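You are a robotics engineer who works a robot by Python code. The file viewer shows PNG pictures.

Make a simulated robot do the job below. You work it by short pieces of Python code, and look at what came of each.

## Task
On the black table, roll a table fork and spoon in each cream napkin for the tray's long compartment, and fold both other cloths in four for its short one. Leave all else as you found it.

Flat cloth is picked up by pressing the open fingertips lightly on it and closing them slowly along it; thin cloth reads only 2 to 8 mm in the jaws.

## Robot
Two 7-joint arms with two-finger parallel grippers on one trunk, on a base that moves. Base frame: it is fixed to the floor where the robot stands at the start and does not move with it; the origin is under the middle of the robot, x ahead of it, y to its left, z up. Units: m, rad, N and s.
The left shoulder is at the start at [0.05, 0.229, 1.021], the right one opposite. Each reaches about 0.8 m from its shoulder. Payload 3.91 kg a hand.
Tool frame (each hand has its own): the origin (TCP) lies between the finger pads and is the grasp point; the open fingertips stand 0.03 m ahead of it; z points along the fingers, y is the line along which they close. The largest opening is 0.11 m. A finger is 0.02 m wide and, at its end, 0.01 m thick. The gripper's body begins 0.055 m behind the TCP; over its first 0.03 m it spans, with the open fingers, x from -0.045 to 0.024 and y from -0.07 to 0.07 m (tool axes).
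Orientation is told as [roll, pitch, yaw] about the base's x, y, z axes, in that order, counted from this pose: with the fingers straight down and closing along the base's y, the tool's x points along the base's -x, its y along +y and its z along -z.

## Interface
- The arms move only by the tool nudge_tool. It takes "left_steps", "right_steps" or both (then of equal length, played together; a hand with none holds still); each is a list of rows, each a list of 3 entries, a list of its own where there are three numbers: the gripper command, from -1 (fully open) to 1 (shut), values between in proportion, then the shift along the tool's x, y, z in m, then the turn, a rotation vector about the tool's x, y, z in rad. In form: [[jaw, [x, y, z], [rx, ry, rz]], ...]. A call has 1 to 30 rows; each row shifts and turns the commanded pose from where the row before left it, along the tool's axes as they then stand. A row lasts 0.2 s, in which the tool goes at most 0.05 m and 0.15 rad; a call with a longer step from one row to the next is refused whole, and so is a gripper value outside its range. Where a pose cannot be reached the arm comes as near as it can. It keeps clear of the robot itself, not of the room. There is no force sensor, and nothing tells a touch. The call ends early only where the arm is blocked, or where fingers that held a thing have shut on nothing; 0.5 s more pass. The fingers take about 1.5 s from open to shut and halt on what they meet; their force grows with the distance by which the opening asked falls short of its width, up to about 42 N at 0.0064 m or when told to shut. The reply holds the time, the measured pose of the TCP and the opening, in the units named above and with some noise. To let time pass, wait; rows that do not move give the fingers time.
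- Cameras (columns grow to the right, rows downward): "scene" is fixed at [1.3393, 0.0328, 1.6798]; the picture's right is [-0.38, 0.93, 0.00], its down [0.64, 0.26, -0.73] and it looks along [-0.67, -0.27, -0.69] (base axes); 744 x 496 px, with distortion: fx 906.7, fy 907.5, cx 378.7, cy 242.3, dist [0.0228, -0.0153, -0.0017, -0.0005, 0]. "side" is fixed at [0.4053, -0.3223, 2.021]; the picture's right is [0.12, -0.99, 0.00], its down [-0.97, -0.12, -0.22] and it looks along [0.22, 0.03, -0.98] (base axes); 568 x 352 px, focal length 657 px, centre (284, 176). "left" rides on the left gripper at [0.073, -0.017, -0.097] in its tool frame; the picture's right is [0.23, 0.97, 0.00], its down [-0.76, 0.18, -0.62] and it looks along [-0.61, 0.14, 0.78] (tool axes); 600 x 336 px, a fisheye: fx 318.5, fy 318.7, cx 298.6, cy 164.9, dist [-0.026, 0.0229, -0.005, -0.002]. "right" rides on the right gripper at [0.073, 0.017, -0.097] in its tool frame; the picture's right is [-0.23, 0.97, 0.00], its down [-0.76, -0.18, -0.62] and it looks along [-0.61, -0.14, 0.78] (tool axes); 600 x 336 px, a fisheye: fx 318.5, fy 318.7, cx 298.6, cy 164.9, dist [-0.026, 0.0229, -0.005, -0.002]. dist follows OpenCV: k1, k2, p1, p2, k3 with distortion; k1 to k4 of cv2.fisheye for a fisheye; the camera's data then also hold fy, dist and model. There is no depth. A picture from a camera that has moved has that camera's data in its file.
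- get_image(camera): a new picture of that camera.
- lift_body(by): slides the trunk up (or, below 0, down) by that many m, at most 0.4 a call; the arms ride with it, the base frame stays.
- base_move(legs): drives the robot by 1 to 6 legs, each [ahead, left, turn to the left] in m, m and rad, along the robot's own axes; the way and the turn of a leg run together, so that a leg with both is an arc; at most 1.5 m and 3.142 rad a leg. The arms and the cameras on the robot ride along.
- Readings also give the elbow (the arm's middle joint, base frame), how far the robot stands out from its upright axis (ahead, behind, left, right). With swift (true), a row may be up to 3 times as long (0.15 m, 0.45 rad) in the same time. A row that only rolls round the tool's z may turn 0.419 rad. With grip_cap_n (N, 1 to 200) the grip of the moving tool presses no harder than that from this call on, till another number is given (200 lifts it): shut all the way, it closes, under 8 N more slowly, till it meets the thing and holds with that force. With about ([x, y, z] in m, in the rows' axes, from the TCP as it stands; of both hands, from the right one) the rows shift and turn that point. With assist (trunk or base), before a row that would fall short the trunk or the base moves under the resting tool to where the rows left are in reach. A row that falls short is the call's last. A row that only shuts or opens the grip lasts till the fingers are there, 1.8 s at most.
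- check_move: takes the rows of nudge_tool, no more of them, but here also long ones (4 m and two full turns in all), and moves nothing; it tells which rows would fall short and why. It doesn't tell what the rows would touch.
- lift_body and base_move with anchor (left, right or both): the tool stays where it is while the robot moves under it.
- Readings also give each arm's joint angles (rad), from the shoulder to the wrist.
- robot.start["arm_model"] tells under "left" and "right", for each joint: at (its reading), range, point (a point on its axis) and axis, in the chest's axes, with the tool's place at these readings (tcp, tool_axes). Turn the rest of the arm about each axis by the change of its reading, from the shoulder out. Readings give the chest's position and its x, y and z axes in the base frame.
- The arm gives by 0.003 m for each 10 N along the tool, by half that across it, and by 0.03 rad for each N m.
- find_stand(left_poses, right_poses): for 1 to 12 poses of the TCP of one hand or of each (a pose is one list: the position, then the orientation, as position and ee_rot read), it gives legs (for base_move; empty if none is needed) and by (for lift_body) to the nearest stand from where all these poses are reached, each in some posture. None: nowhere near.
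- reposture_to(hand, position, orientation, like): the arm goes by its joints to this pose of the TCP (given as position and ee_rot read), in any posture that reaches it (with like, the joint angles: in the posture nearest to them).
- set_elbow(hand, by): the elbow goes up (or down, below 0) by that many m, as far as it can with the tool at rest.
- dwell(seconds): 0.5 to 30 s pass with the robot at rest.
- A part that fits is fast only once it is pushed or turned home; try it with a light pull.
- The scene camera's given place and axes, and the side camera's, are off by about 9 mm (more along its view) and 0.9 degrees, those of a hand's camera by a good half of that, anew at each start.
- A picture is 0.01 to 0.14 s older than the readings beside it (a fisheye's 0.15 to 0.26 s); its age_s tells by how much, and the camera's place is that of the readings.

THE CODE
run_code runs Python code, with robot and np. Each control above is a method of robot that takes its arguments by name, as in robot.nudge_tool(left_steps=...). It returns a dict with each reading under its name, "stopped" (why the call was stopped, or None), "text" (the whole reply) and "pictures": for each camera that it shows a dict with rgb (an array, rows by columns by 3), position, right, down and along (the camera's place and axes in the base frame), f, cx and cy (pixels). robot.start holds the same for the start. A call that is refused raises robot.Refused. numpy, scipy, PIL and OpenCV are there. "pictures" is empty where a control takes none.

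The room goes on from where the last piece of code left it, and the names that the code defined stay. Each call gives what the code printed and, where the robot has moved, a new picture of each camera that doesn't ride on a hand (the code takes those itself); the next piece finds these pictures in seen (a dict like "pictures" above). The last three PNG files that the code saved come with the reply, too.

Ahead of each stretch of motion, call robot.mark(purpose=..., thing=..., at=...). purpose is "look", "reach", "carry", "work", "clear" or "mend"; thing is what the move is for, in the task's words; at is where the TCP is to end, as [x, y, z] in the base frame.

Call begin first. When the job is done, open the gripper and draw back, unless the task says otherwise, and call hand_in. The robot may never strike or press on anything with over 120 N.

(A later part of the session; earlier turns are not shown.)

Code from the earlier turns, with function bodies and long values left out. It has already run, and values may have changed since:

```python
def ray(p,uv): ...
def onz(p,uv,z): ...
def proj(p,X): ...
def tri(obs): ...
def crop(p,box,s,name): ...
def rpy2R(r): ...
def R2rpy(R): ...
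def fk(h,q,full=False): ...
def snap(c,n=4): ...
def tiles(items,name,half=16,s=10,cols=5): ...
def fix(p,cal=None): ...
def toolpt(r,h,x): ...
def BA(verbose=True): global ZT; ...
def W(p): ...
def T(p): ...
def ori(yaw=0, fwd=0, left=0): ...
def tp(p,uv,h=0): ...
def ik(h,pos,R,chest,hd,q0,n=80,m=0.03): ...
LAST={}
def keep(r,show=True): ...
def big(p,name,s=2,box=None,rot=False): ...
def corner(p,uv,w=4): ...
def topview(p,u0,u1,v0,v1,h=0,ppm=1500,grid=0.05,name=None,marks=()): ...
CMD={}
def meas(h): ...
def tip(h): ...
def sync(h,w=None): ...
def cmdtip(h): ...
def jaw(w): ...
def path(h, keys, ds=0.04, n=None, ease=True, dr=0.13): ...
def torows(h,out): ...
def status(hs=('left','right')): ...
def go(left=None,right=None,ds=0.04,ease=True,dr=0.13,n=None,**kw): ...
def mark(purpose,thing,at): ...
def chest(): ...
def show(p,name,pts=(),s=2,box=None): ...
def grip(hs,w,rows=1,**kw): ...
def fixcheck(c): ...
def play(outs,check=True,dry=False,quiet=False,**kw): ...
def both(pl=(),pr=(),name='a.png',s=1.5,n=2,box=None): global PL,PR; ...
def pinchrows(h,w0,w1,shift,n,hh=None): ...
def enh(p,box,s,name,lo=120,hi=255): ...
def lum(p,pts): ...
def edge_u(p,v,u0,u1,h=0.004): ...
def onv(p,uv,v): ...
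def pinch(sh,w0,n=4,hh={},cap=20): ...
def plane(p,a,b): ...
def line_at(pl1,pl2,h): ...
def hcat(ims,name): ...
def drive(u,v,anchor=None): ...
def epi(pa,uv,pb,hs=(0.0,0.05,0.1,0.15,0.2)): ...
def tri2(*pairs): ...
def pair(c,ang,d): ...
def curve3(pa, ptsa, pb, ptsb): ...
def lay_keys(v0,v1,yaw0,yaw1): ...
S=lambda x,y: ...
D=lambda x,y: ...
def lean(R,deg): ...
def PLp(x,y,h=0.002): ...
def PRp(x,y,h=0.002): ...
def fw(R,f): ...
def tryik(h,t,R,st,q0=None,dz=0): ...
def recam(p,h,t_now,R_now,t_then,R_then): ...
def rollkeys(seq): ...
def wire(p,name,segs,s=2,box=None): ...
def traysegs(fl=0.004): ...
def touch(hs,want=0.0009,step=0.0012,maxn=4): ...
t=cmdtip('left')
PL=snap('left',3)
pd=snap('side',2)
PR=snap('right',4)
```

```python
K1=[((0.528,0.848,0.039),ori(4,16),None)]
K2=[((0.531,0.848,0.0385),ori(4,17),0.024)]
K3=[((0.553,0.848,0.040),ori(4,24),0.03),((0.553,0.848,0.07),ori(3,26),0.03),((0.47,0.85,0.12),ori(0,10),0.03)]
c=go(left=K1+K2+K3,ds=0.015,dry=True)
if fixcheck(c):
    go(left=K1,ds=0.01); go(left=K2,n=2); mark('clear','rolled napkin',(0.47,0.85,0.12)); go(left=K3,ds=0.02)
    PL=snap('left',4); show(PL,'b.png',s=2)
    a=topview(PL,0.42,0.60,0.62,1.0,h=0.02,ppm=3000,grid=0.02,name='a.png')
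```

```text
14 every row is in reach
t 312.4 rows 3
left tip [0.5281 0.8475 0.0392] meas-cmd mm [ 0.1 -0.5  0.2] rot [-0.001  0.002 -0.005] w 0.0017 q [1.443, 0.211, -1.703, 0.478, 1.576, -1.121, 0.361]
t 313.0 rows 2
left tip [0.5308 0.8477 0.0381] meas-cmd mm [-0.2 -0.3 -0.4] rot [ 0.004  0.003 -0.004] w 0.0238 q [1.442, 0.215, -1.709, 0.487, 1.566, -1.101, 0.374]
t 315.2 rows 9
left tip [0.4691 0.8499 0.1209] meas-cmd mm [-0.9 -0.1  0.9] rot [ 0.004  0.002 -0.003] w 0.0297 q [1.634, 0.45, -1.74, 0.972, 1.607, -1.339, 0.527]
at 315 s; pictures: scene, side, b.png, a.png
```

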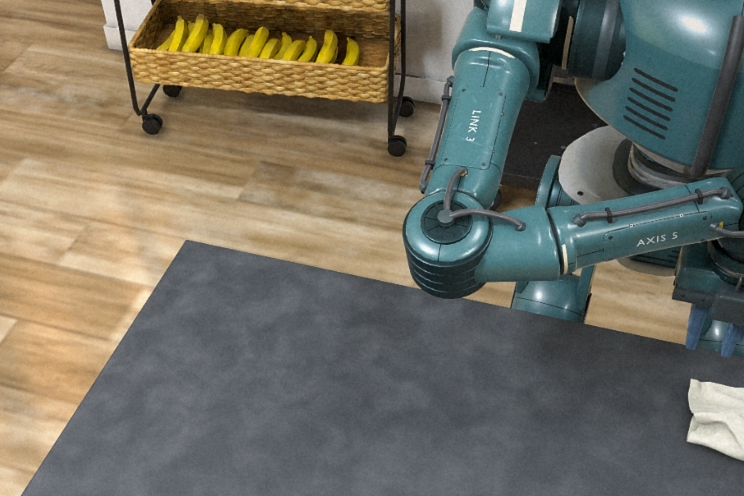

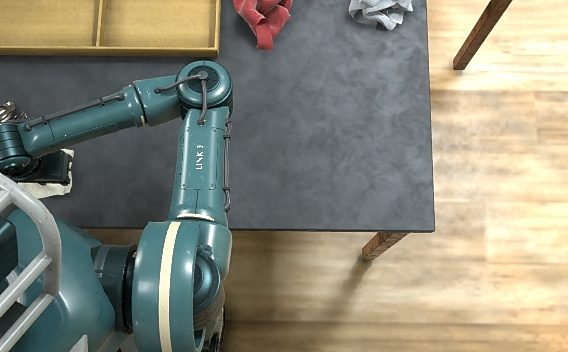

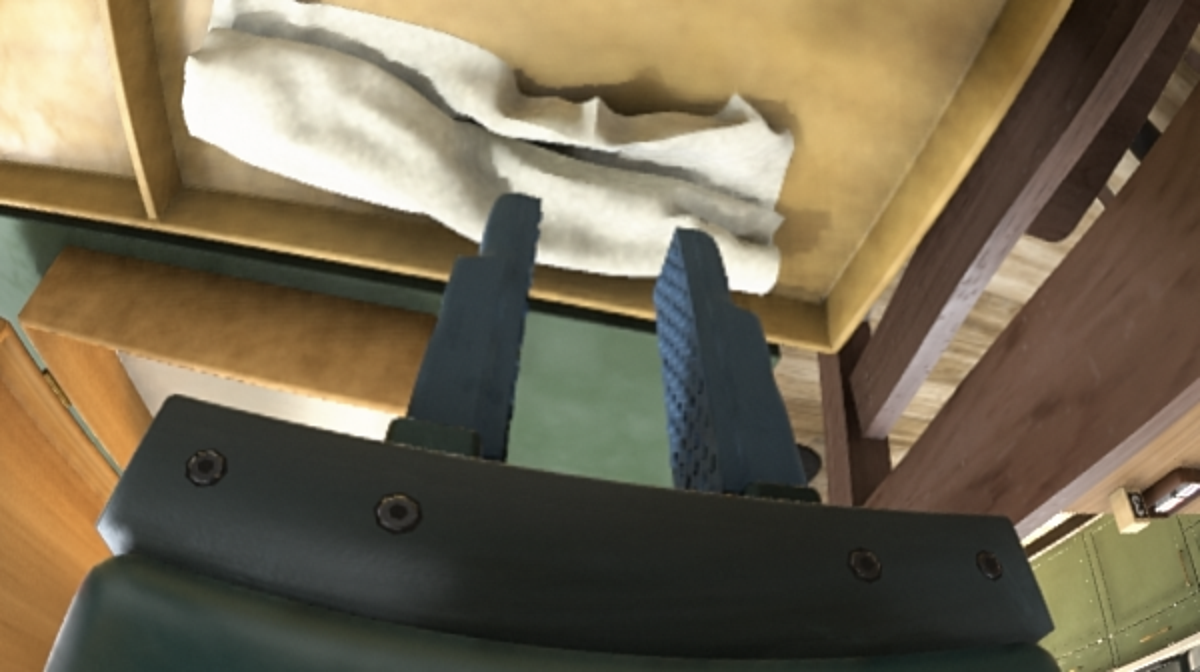

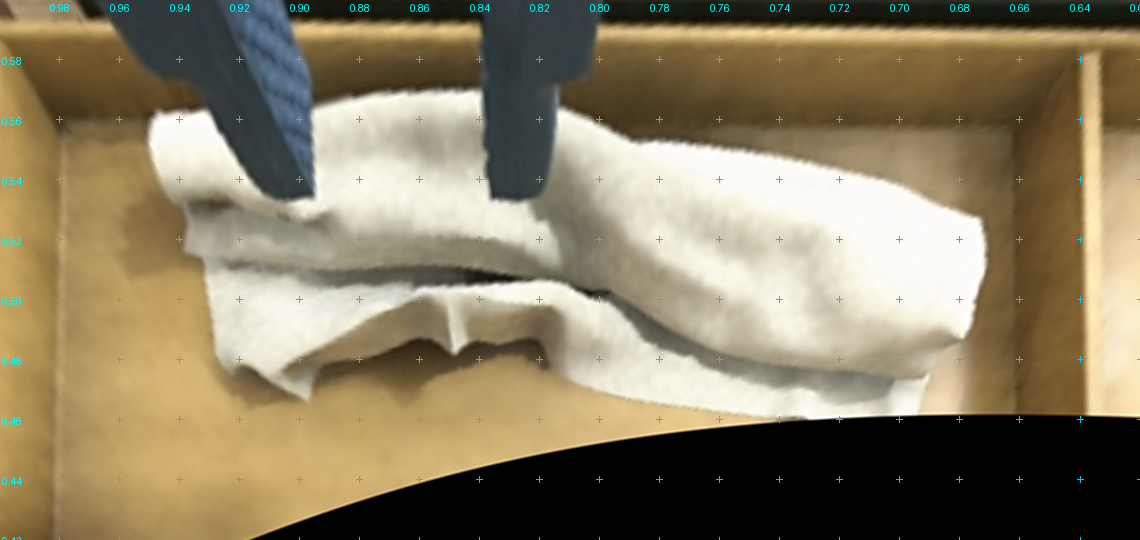

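```python
K1=[((0.53,0.815,0.085),ori(-5,24,-2),0.09),((0.556,0.805,0.05),ori(-7,28,-3),0.108),((0.556,0.805,0.024),ori(-7,28,-3),0.108)]
K2=[((0.535,0.805,0.026),ori(-5,24,-3),None),((0.505,0.805,0.030),ori(-2,17,-3),None),((0.48,0.805,0.031),ori(0,12,-3),None)]
c=go(left=K1+K2,ds=0.02,dry=True)
if fixcheck(c):
    mark('reach','rolled napkin',(0.556,0.805,0.024))
    go(left=K1,ds=0.03)
    PL=snap('left',3); show(PL,'b.png',s=2)
```

```text
13 every row is in reach
t 317.3 rows 8
left tip [0.5553 0.8051 0.0247] meas-cmd mm [-0.7  0.1  0.7] rot [ 0.005 -0.001  0.001] w 0.1079 q [1.403, 0.218, -1.733, 0.607, 1.452, -0.859, 0.365]
at 317 s; pictures: scene, side, b.png
```

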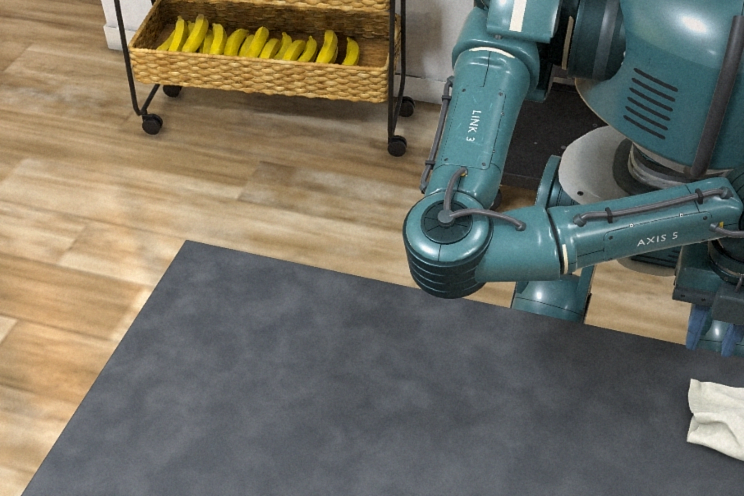

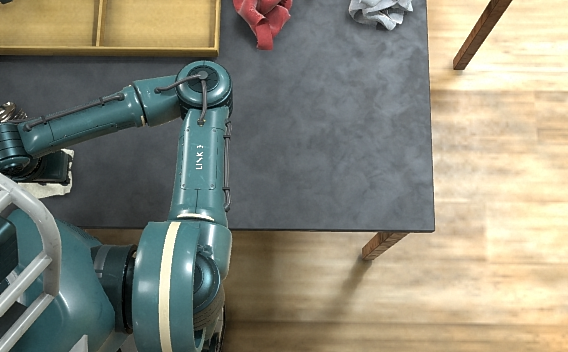

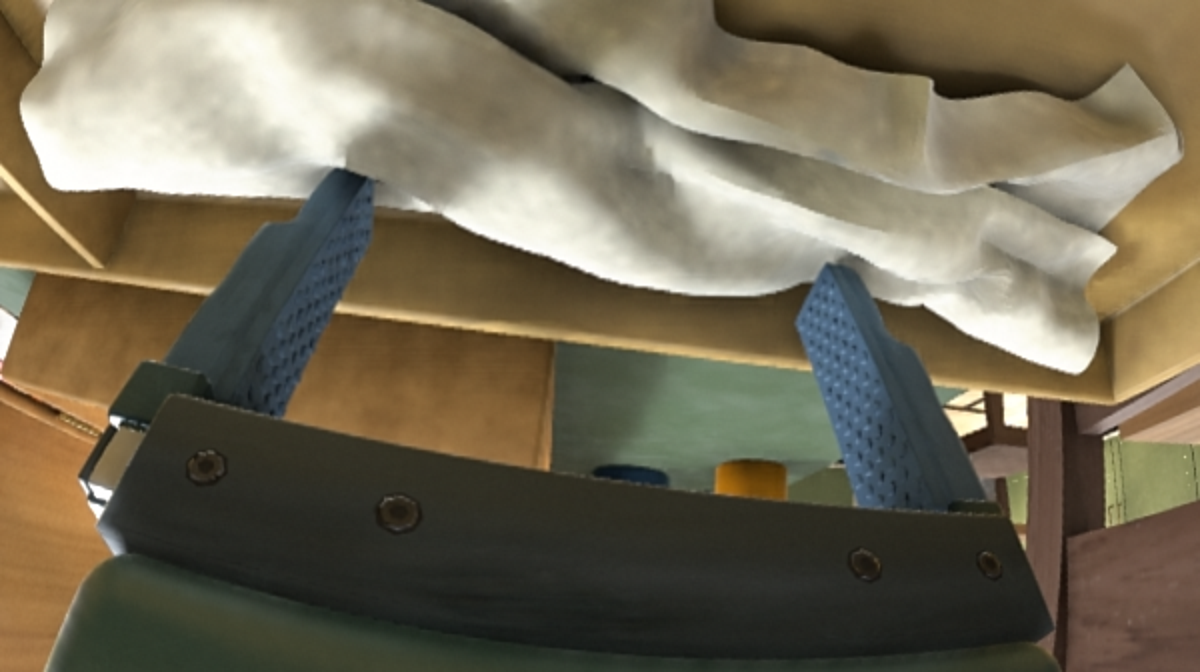

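```python
mark('work','rolled napkin',(0.48,0.805,0.031))
go(left=K2,ds=0.014)
PL=snap('left',3); show(PL,'b.png',s=2)
pd=snap('side',2); show(pd,'c.png',s=5,box=(0,0,220,120))
```

```text
t 319.2 rows 7
left tip [0.4799 0.8043 0.0312] meas-cmd mm [-0.1 -0.7  0.2] rot [ 0.002 -0.001 -0.001] w 0.1079 q [1.464, 0.335, -1.744, 0.857, 1.564, -1.143, 0.55]
at 319 s; pictures: scene, side, b.png, c.png
```

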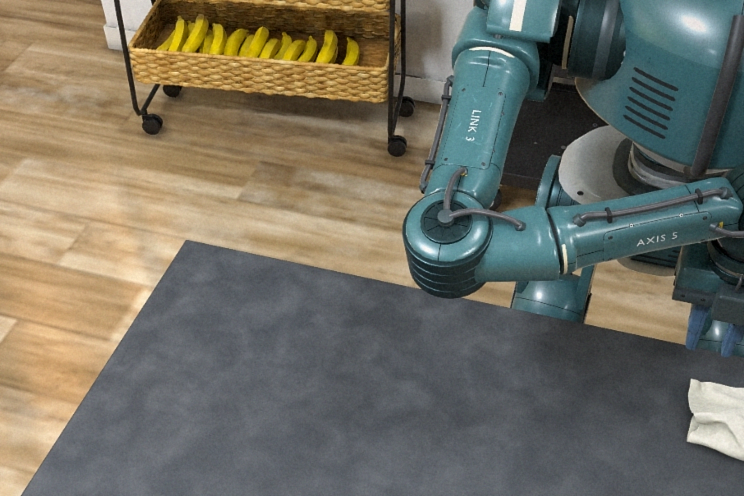

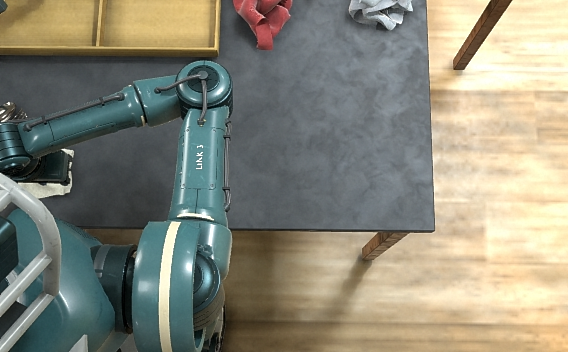

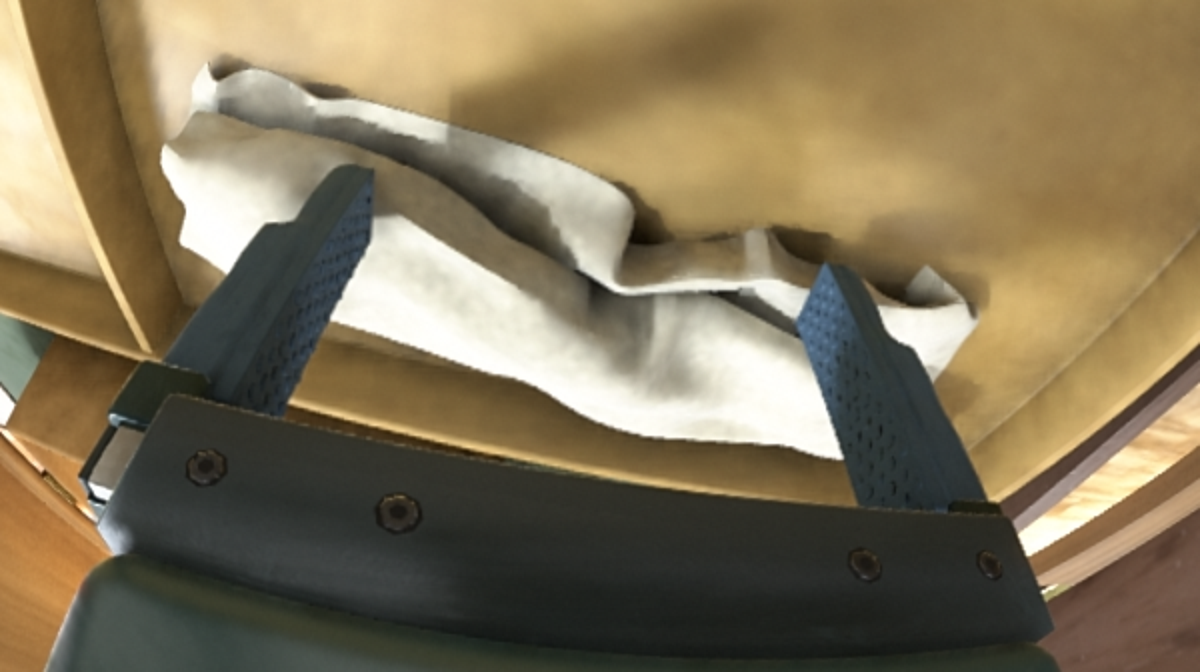

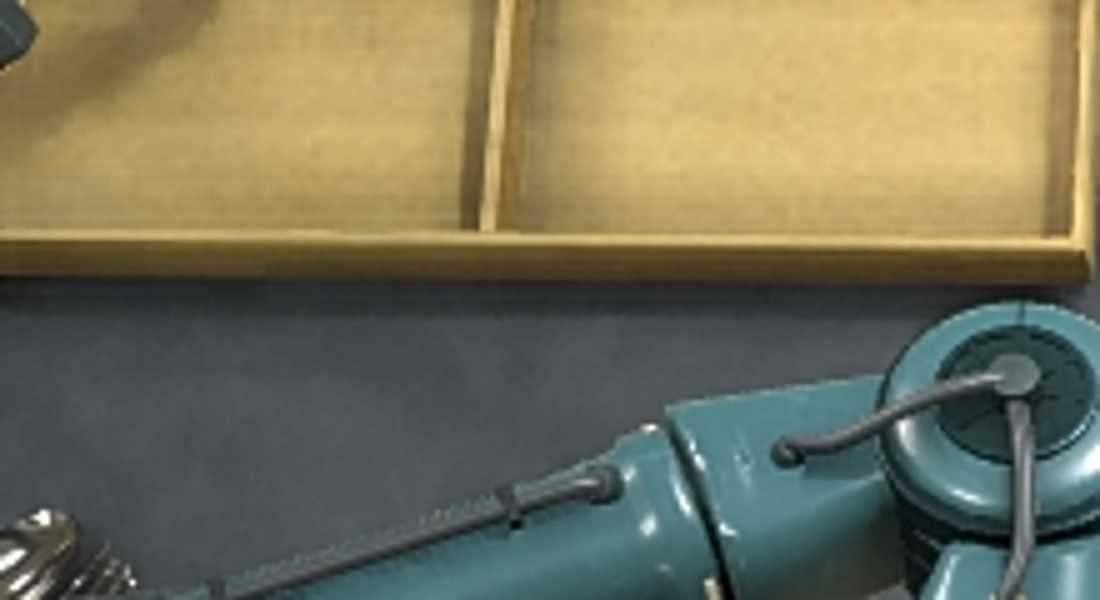

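```python
a=topview(PL,0.42,0.60,0.62,1.0,h=0.016,ppm=3000,grid=0.02,name='a.png')
```

```text
at 319 s; pictures: a.png
```

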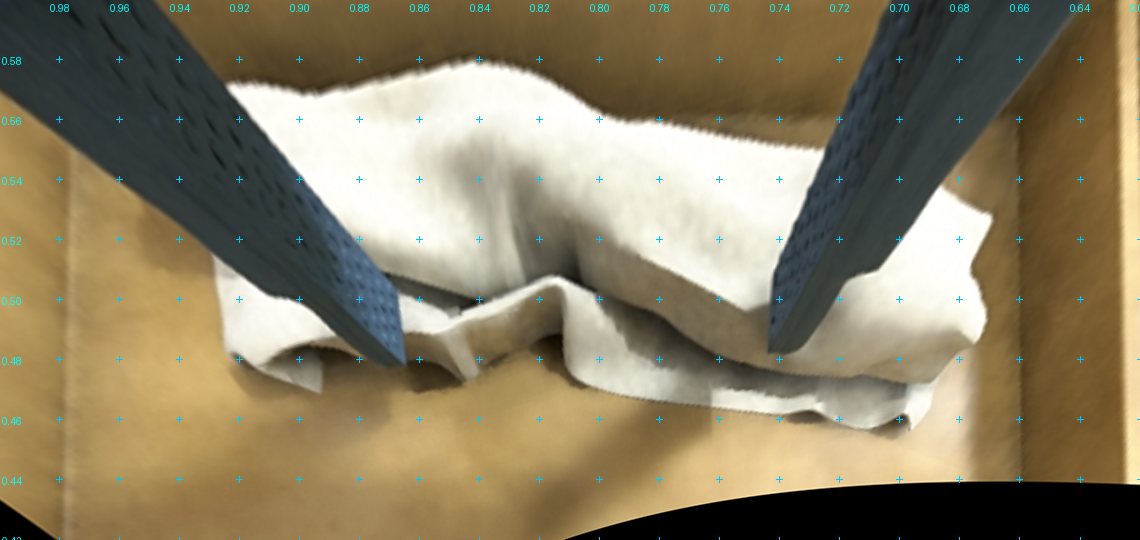

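```python
K1=[((0.485,0.805,0.055),ori(0,13,-2),None),((0.54,0.805,0.058),ori(-2,25,-1),None),((0.56,0.805,0.04),ori(-2,28,0),None),((0.56,0.805,0.0185),ori(-2,28,0),None)]
mark('reach','rolled napkin',(0.56,0.805,0.0185))
go(left=K1,ds=0.025)
PL=snap('left',3); show(PL,'b.png',s=2)
```

```text
t 321.0 rows 7
left tip [0.56   0.8055 0.0185] meas-cmd mm [-0.   0.5  0. ] rot [0.004 0.001 0.   ] w 0.1079 q [1.389, 0.148, -1.747, 0.497, 1.445, -0.869, 0.424]
at 321 s; pictures: scene, side, b.png
```

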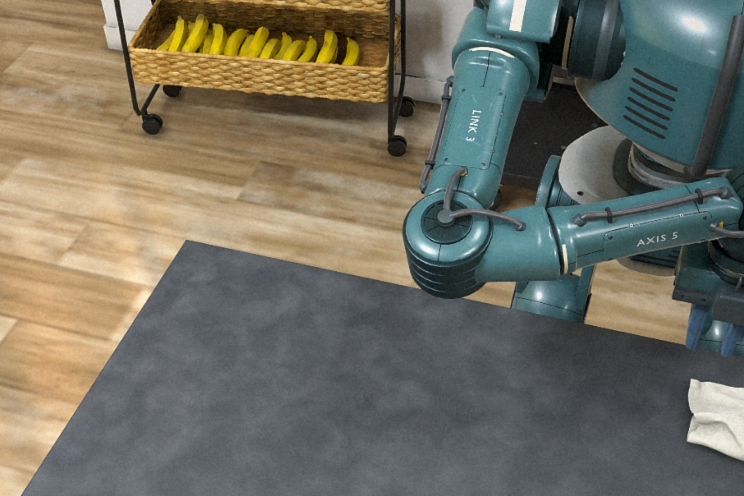

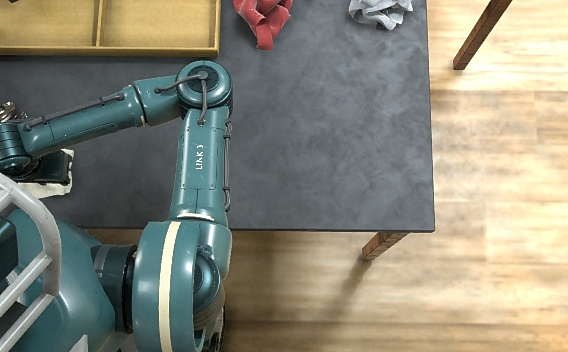

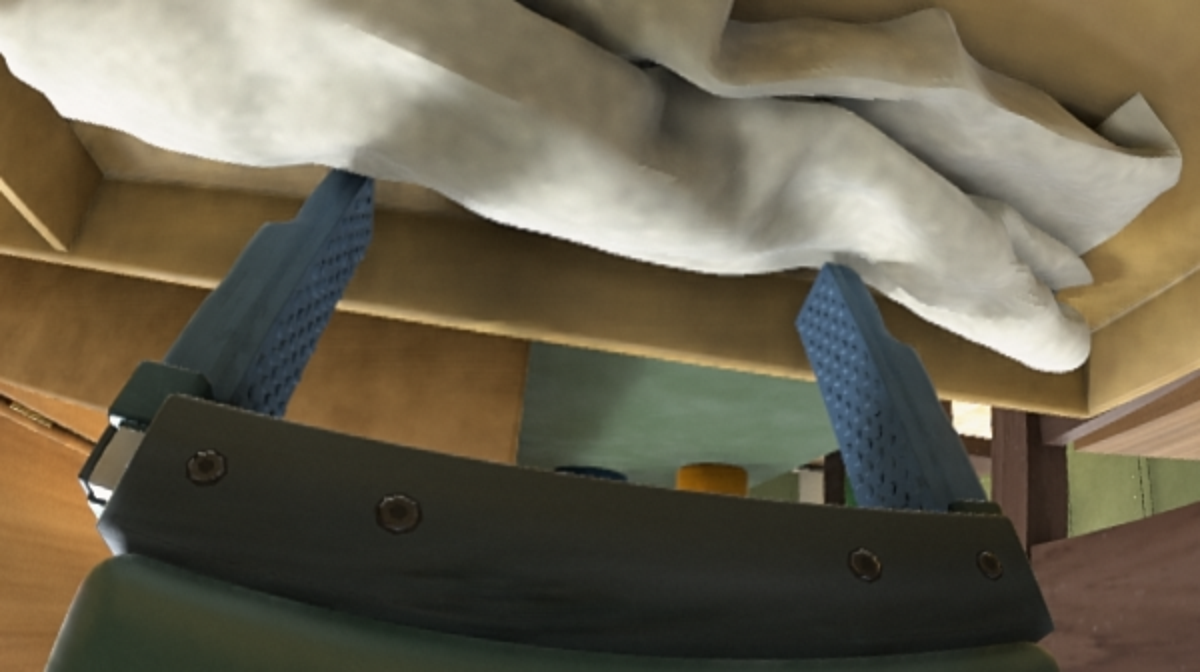

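```python
mark('work','rolled napkin',(0.42,0.805,0.014))
go(left=[((0.535,0.805,0.0165),ori(0,22),None),((0.50,0.806,0.015),ori(2,13),None),((0.47,0.807,0.014),ori(3,7),None)],ds=0.018)
PL=snap('left',3); show(PL,'b.png',s=2)
pd=snap('side',3); show(pd,'c.png',s=5,box=(0,0,220,120))
a=topview(PL,0.36,0.54,0.62,1.0,h=0.016,ppm=3000,grid=0.02,name='a.png')
```

```text
t 322.9 rows 7
left tip [0.4698 0.8069 0.0147] meas-cmd mm [-0.2 -0.1  0.7] rot [ 0.004 -0.005  0.002] w 0.1079 q [1.44, 0.267, -1.756, 0.749, 1.58, -1.218, 0.56]
at 323 s; pictures: scene, side, b.png, c.png, a.png
```

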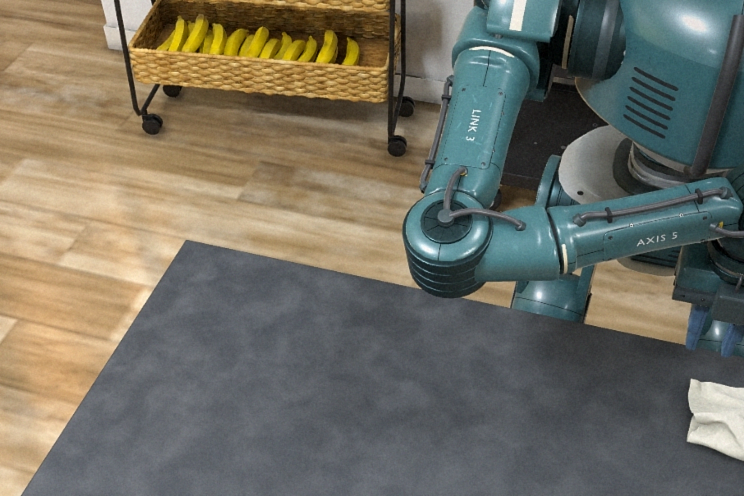

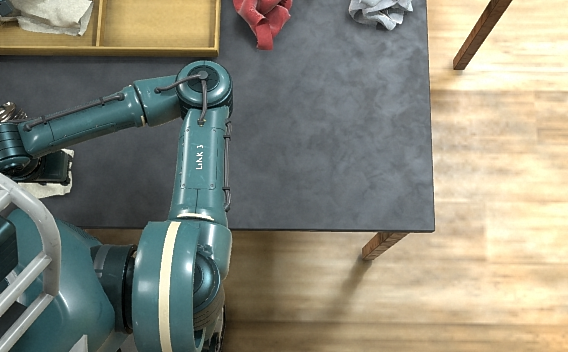

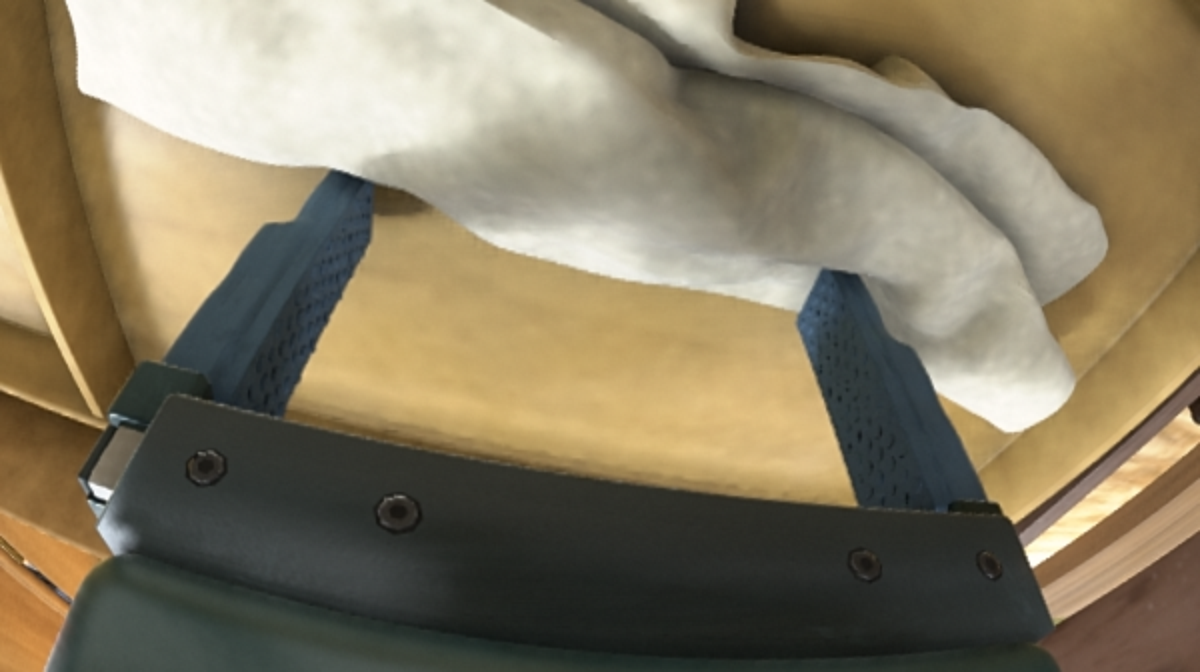

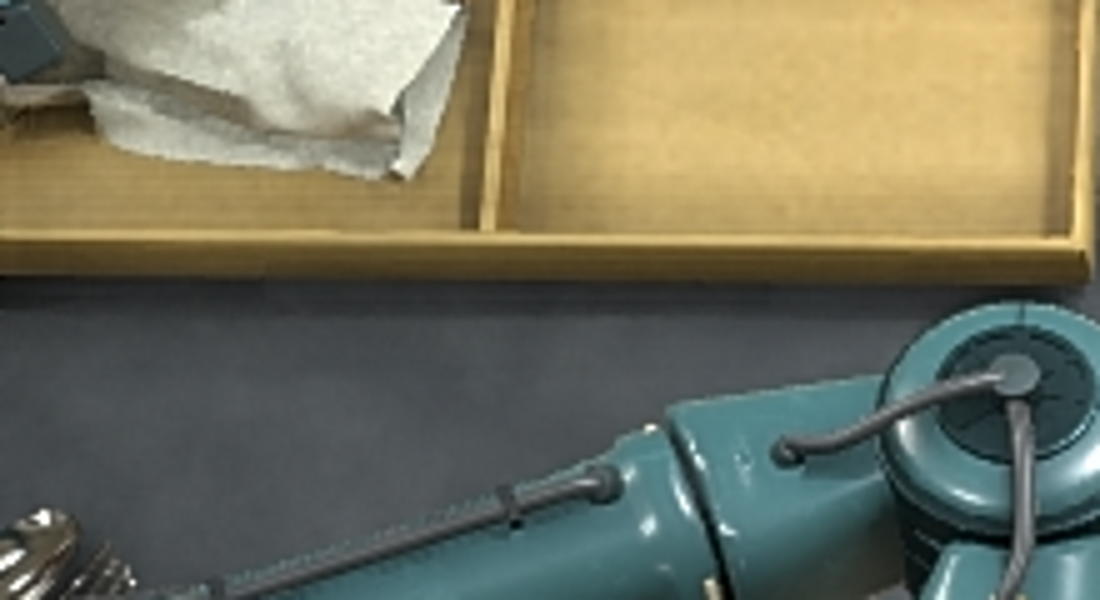

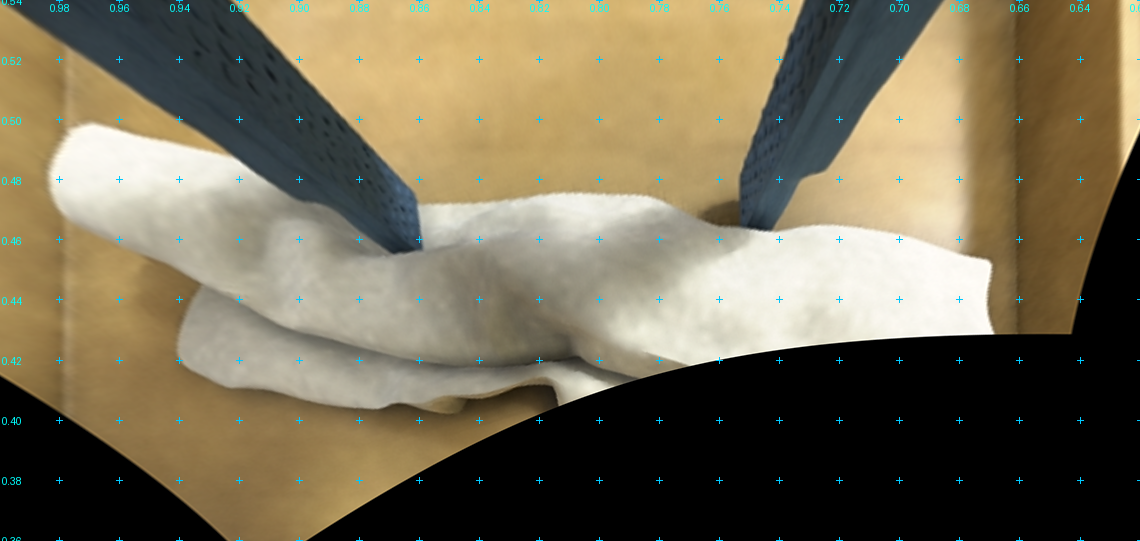

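```python
go(left=[((0.44,0.809,0.0135),ori(6,3),None),((0.411,0.811,0.0135),ori(10,0),None)],ds=0.015)
PL=snap('left',3); show(PL,'b.png',s=2)
pd=snap('side',4); show(pd,'c.png',s=6,box=(0,0,160,90))
```

```text
t 324.4 rows 5
left tip [0.4109 0.8108 0.0138] meas-cmd mm [-0.1 -0.2  0.3] rot [-0.     0.001 -0.002] w 0.1079 q [1.466, 0.401, -1.78, 1.021, 1.62, -1.309, 0.801]
at 325 s; pictures: scene, side, b.png, c.png
```

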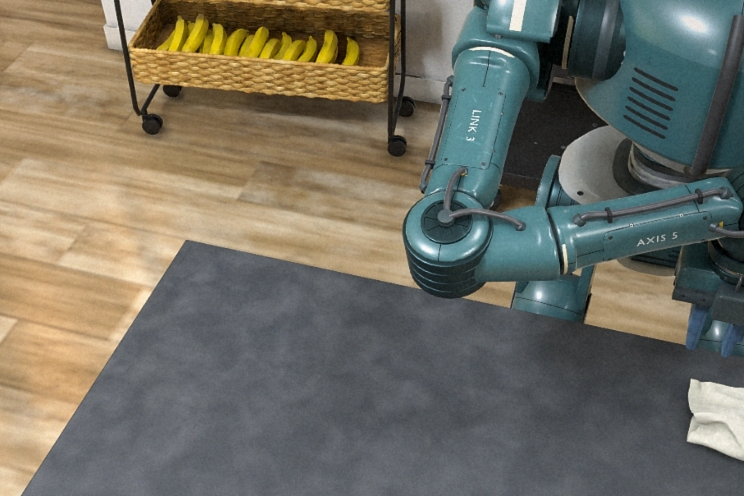

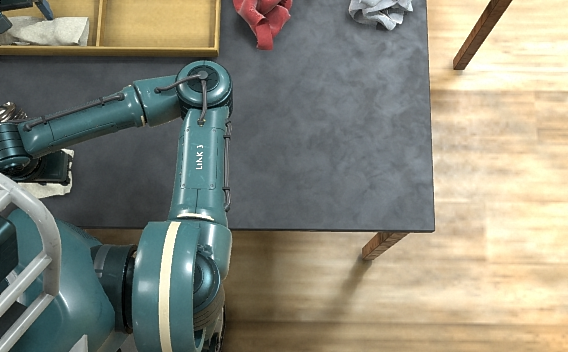

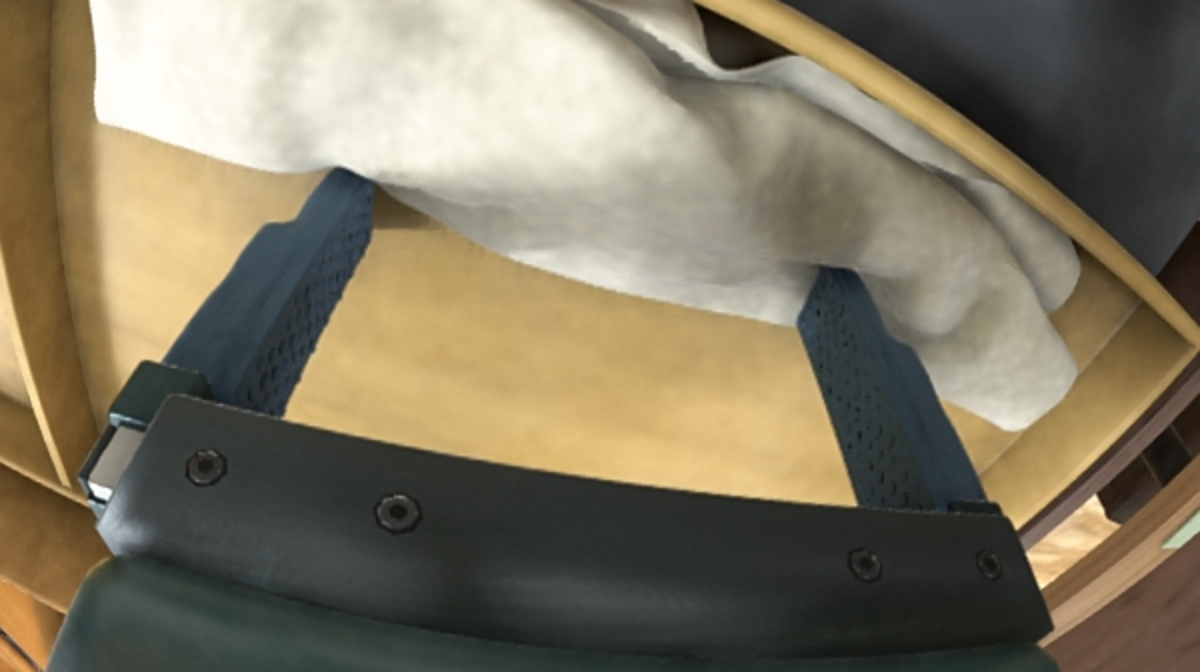

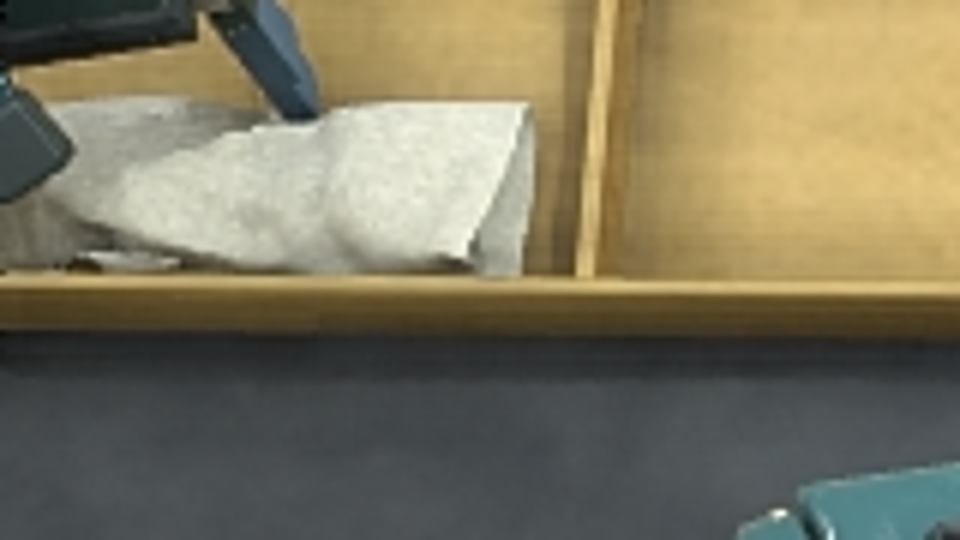

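```python
go(left=[((0.399,0.812,0.0135),ori(9,0),None)],ds=0.008)
mark('clear','rolled napkin',(0.40,0.82,0.10))
go(left=[((0.402,0.812,0.05),None,None),((0.37,0.83,0.12),ori(3),0.08)],ds=0.03)
PL=snap('left',4); show(PL,'b.png',s=2)
pd=snap('side',4); show(pd,'c.png',s=6,box=(0,0,160,90))
a=topview(PL,0.32,0.50,0.62,1.0,h=0.022,ppm=3000,grid=0.02,name='a.png')
```

```text
t 326.0 rows 3
left tip [0.3996 0.8125 0.0141] meas-cmd mm [0.6 0.5 0.6] rot [-0.001 -0.     0.003] w 0.1079 q [1.471, 0.443, -1.782, 1.107, 1.604, -1.302, 0.833]
t 327.9 rows 5
left tip [0.3695 0.8301 0.1205] meas-cmd mm [-0.5  0.1  0.5] rot [ 0.004 -0.005 -0.001] w 0.0848 q [1.662, 0.606, -1.735, 1.379, 1.66, -1.477, 0.82]
at 328 s; pictures: scene, side, b.png, c.png, a.png
```

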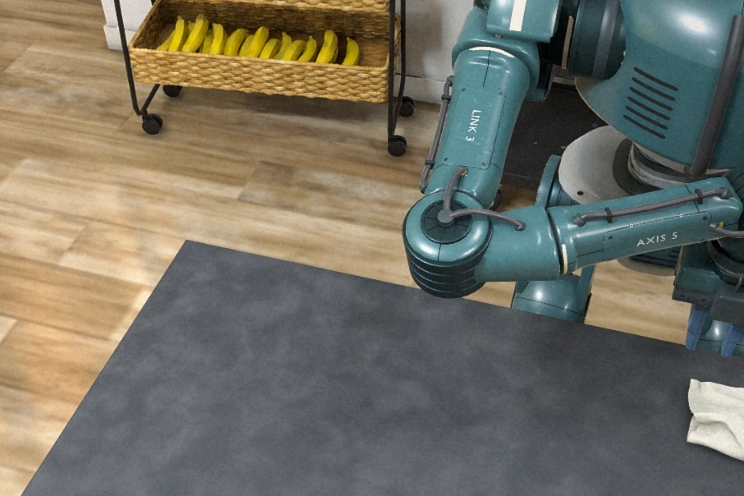

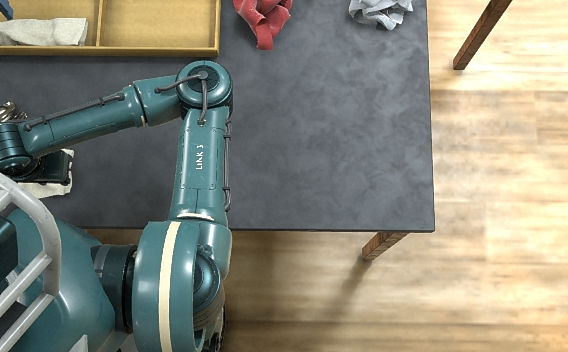

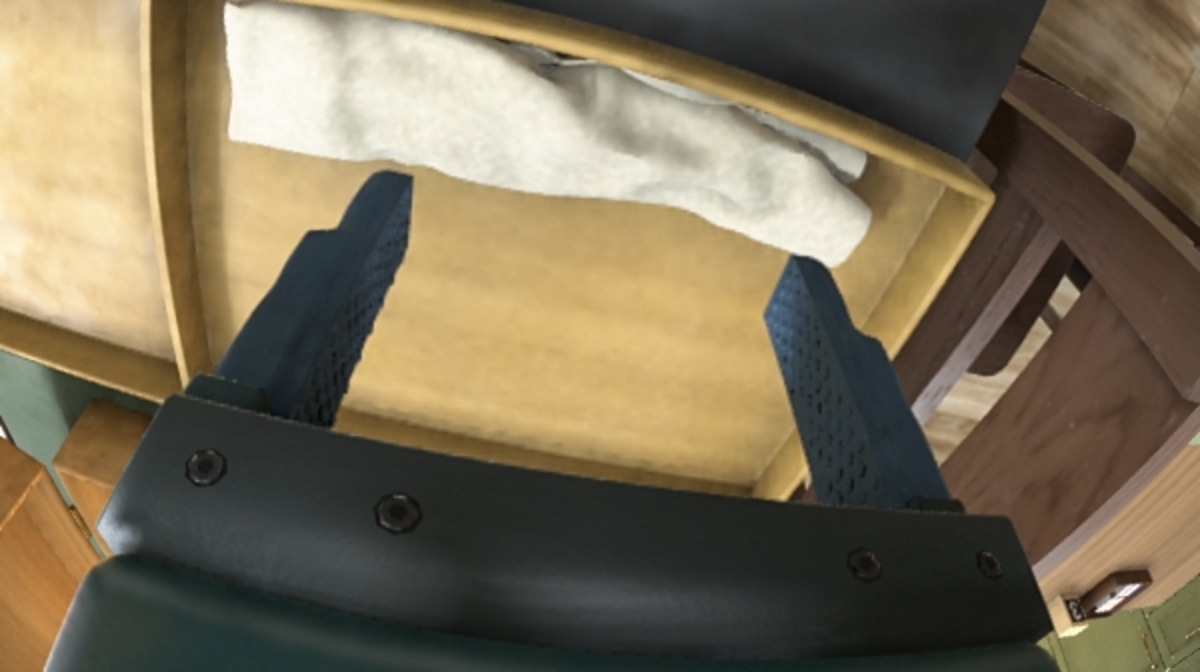

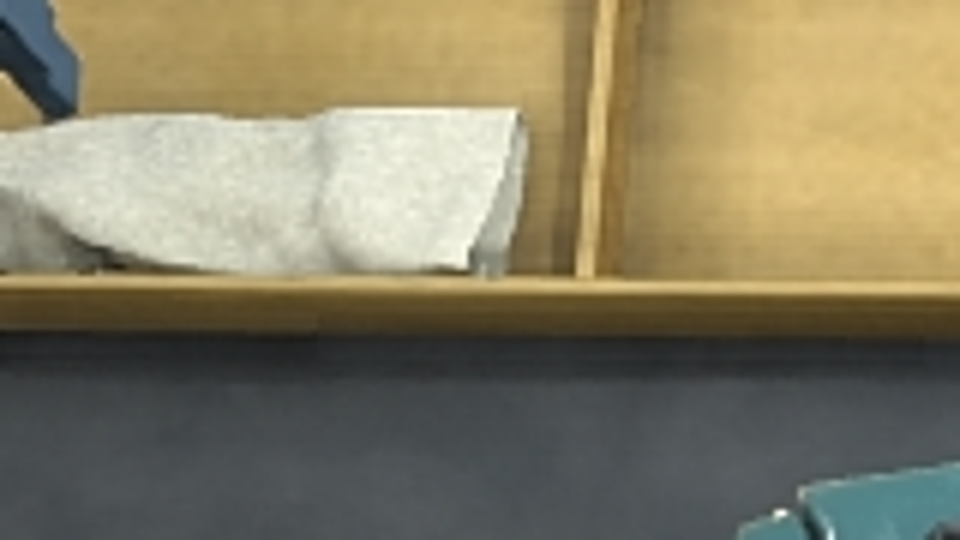

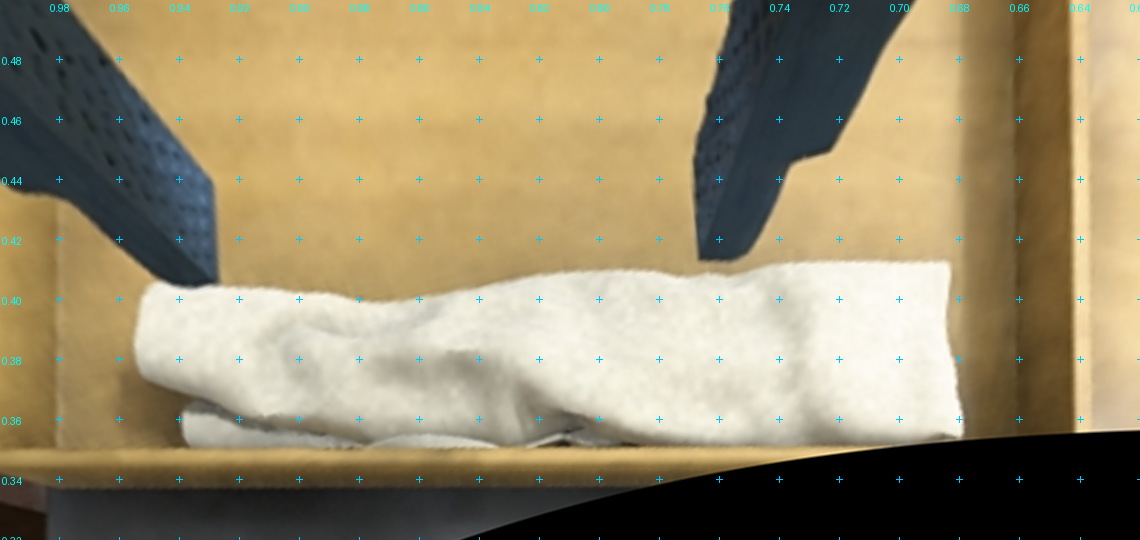

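```python
mark('reach','second cream napkin',(0.04,0.915,0.004))
go(left=[((0.2,0.88,0.12),ori(0),0.04),((0.06,0.915,0.085),ori(0),0.026)],ds=0.045)
both(n=4)
a=topview(PL,-0.01,0.27,0.66,1.0,h=0.004,ppm=3200,grid=0.02,name='b.png')
a=topview(PR,-0.01,0.27,0.66,1.0,h=0.004,ppm=3200,grid=0.02,name='c.png')
```

```text
CHECK: left hand would fall short: row 8, 9 (row 8: joint 4 at its end (1 is at the shoulder); short by 0.017 m and 0.0 rad; the last pose is in reach with the trunk moved by 0.1 m; with assist the robot looks for a place from which the rows are in reach)
Traceback (most recent call last):
  File "code155", line 2, in <module>
    go(left=[((0.2,0.88,0.12),ori(0),0.04),((0.06,0.915,0.085),ori(0),0.026)],ds=0.045)
    ~~^^^^^^^^^^^^^^^^^^^^^^^^^^^^^^^^^^^^^^^^^^^^^^^^^^^^^^^^^^^^^^^^^^^^^^^^^^^^^^^^^
  File "code13", line 60, in go
    return play({h:path(h,k,ds,N,ease,dr) for h,k in ks.items()},**kw)
  File "code22", line 10, in play
    if not fixcheck(c): print('CHECK:',c['text']);raise RuntimeError('check')
                                                  ^^^^^^^^^^^^^^^^^^^^^^^^^^^
RuntimeError: check
at 328 s; pictures: scene, side
```

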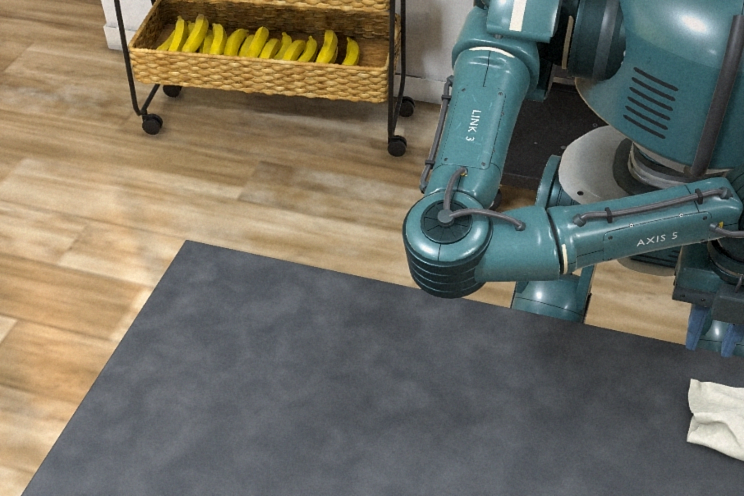

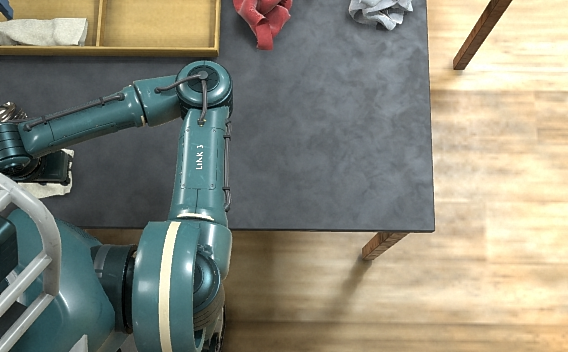

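```python
for f in (-10,-15,-20):
    c=go(left=[((0.2,0.88,0.12),ori(0,f/2),0.04),((0.075,0.915,0.085),ori(0,f),0.026),((0.035,0.915,0.005),ori(0,f),0.026)],ds=0.045,dry=True)
```

```text
10 every row is in reach
10 every row is in reach
10 every row is in reach
at 328 s; pictures: scene, side
```

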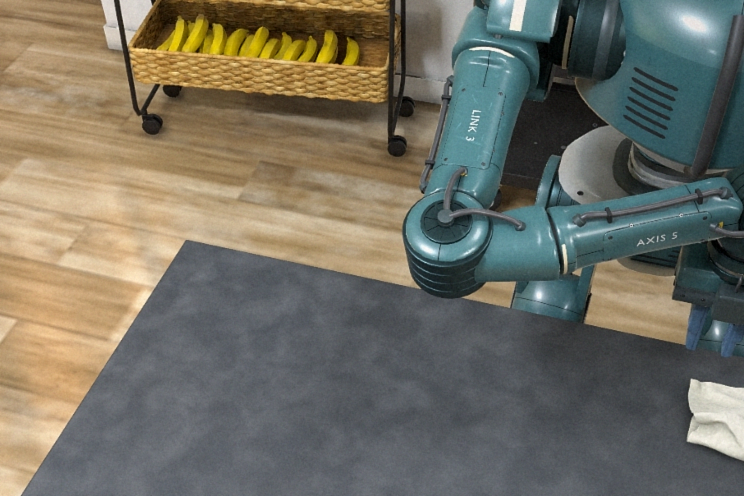

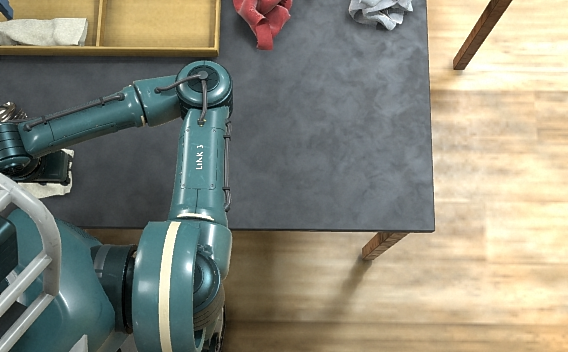

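```python
go(left=[((0.2,0.88,0.12),ori(0,-5),0.04),((0.075,0.915,0.085),ori(0,-10),0.026)],ds=0.045)
both(n=4)
a=topview(PL,-0.01,0.27,0.66,1.0,h=0.004,ppm=3200,grid=0.02,name='b.png')
a=topview(PR,-0.01,0.27,0.66,1.0,h=0.004,ppm=3200,grid=0.02,name='c.png')
```

```text
t 330.1 rows 8
left tip [0.0744 0.9148 0.085 ] meas-cmd mm [-0.6 -0.2 -0. ] rot [-0.003 -0.002  0.   ] w 0.0389 q [1.628, 1.391, -1.822, 2.438, 1.58, -1.52, 1.045]
at 330 s; pictures: scene, side, a.png, b.png, c.png
```

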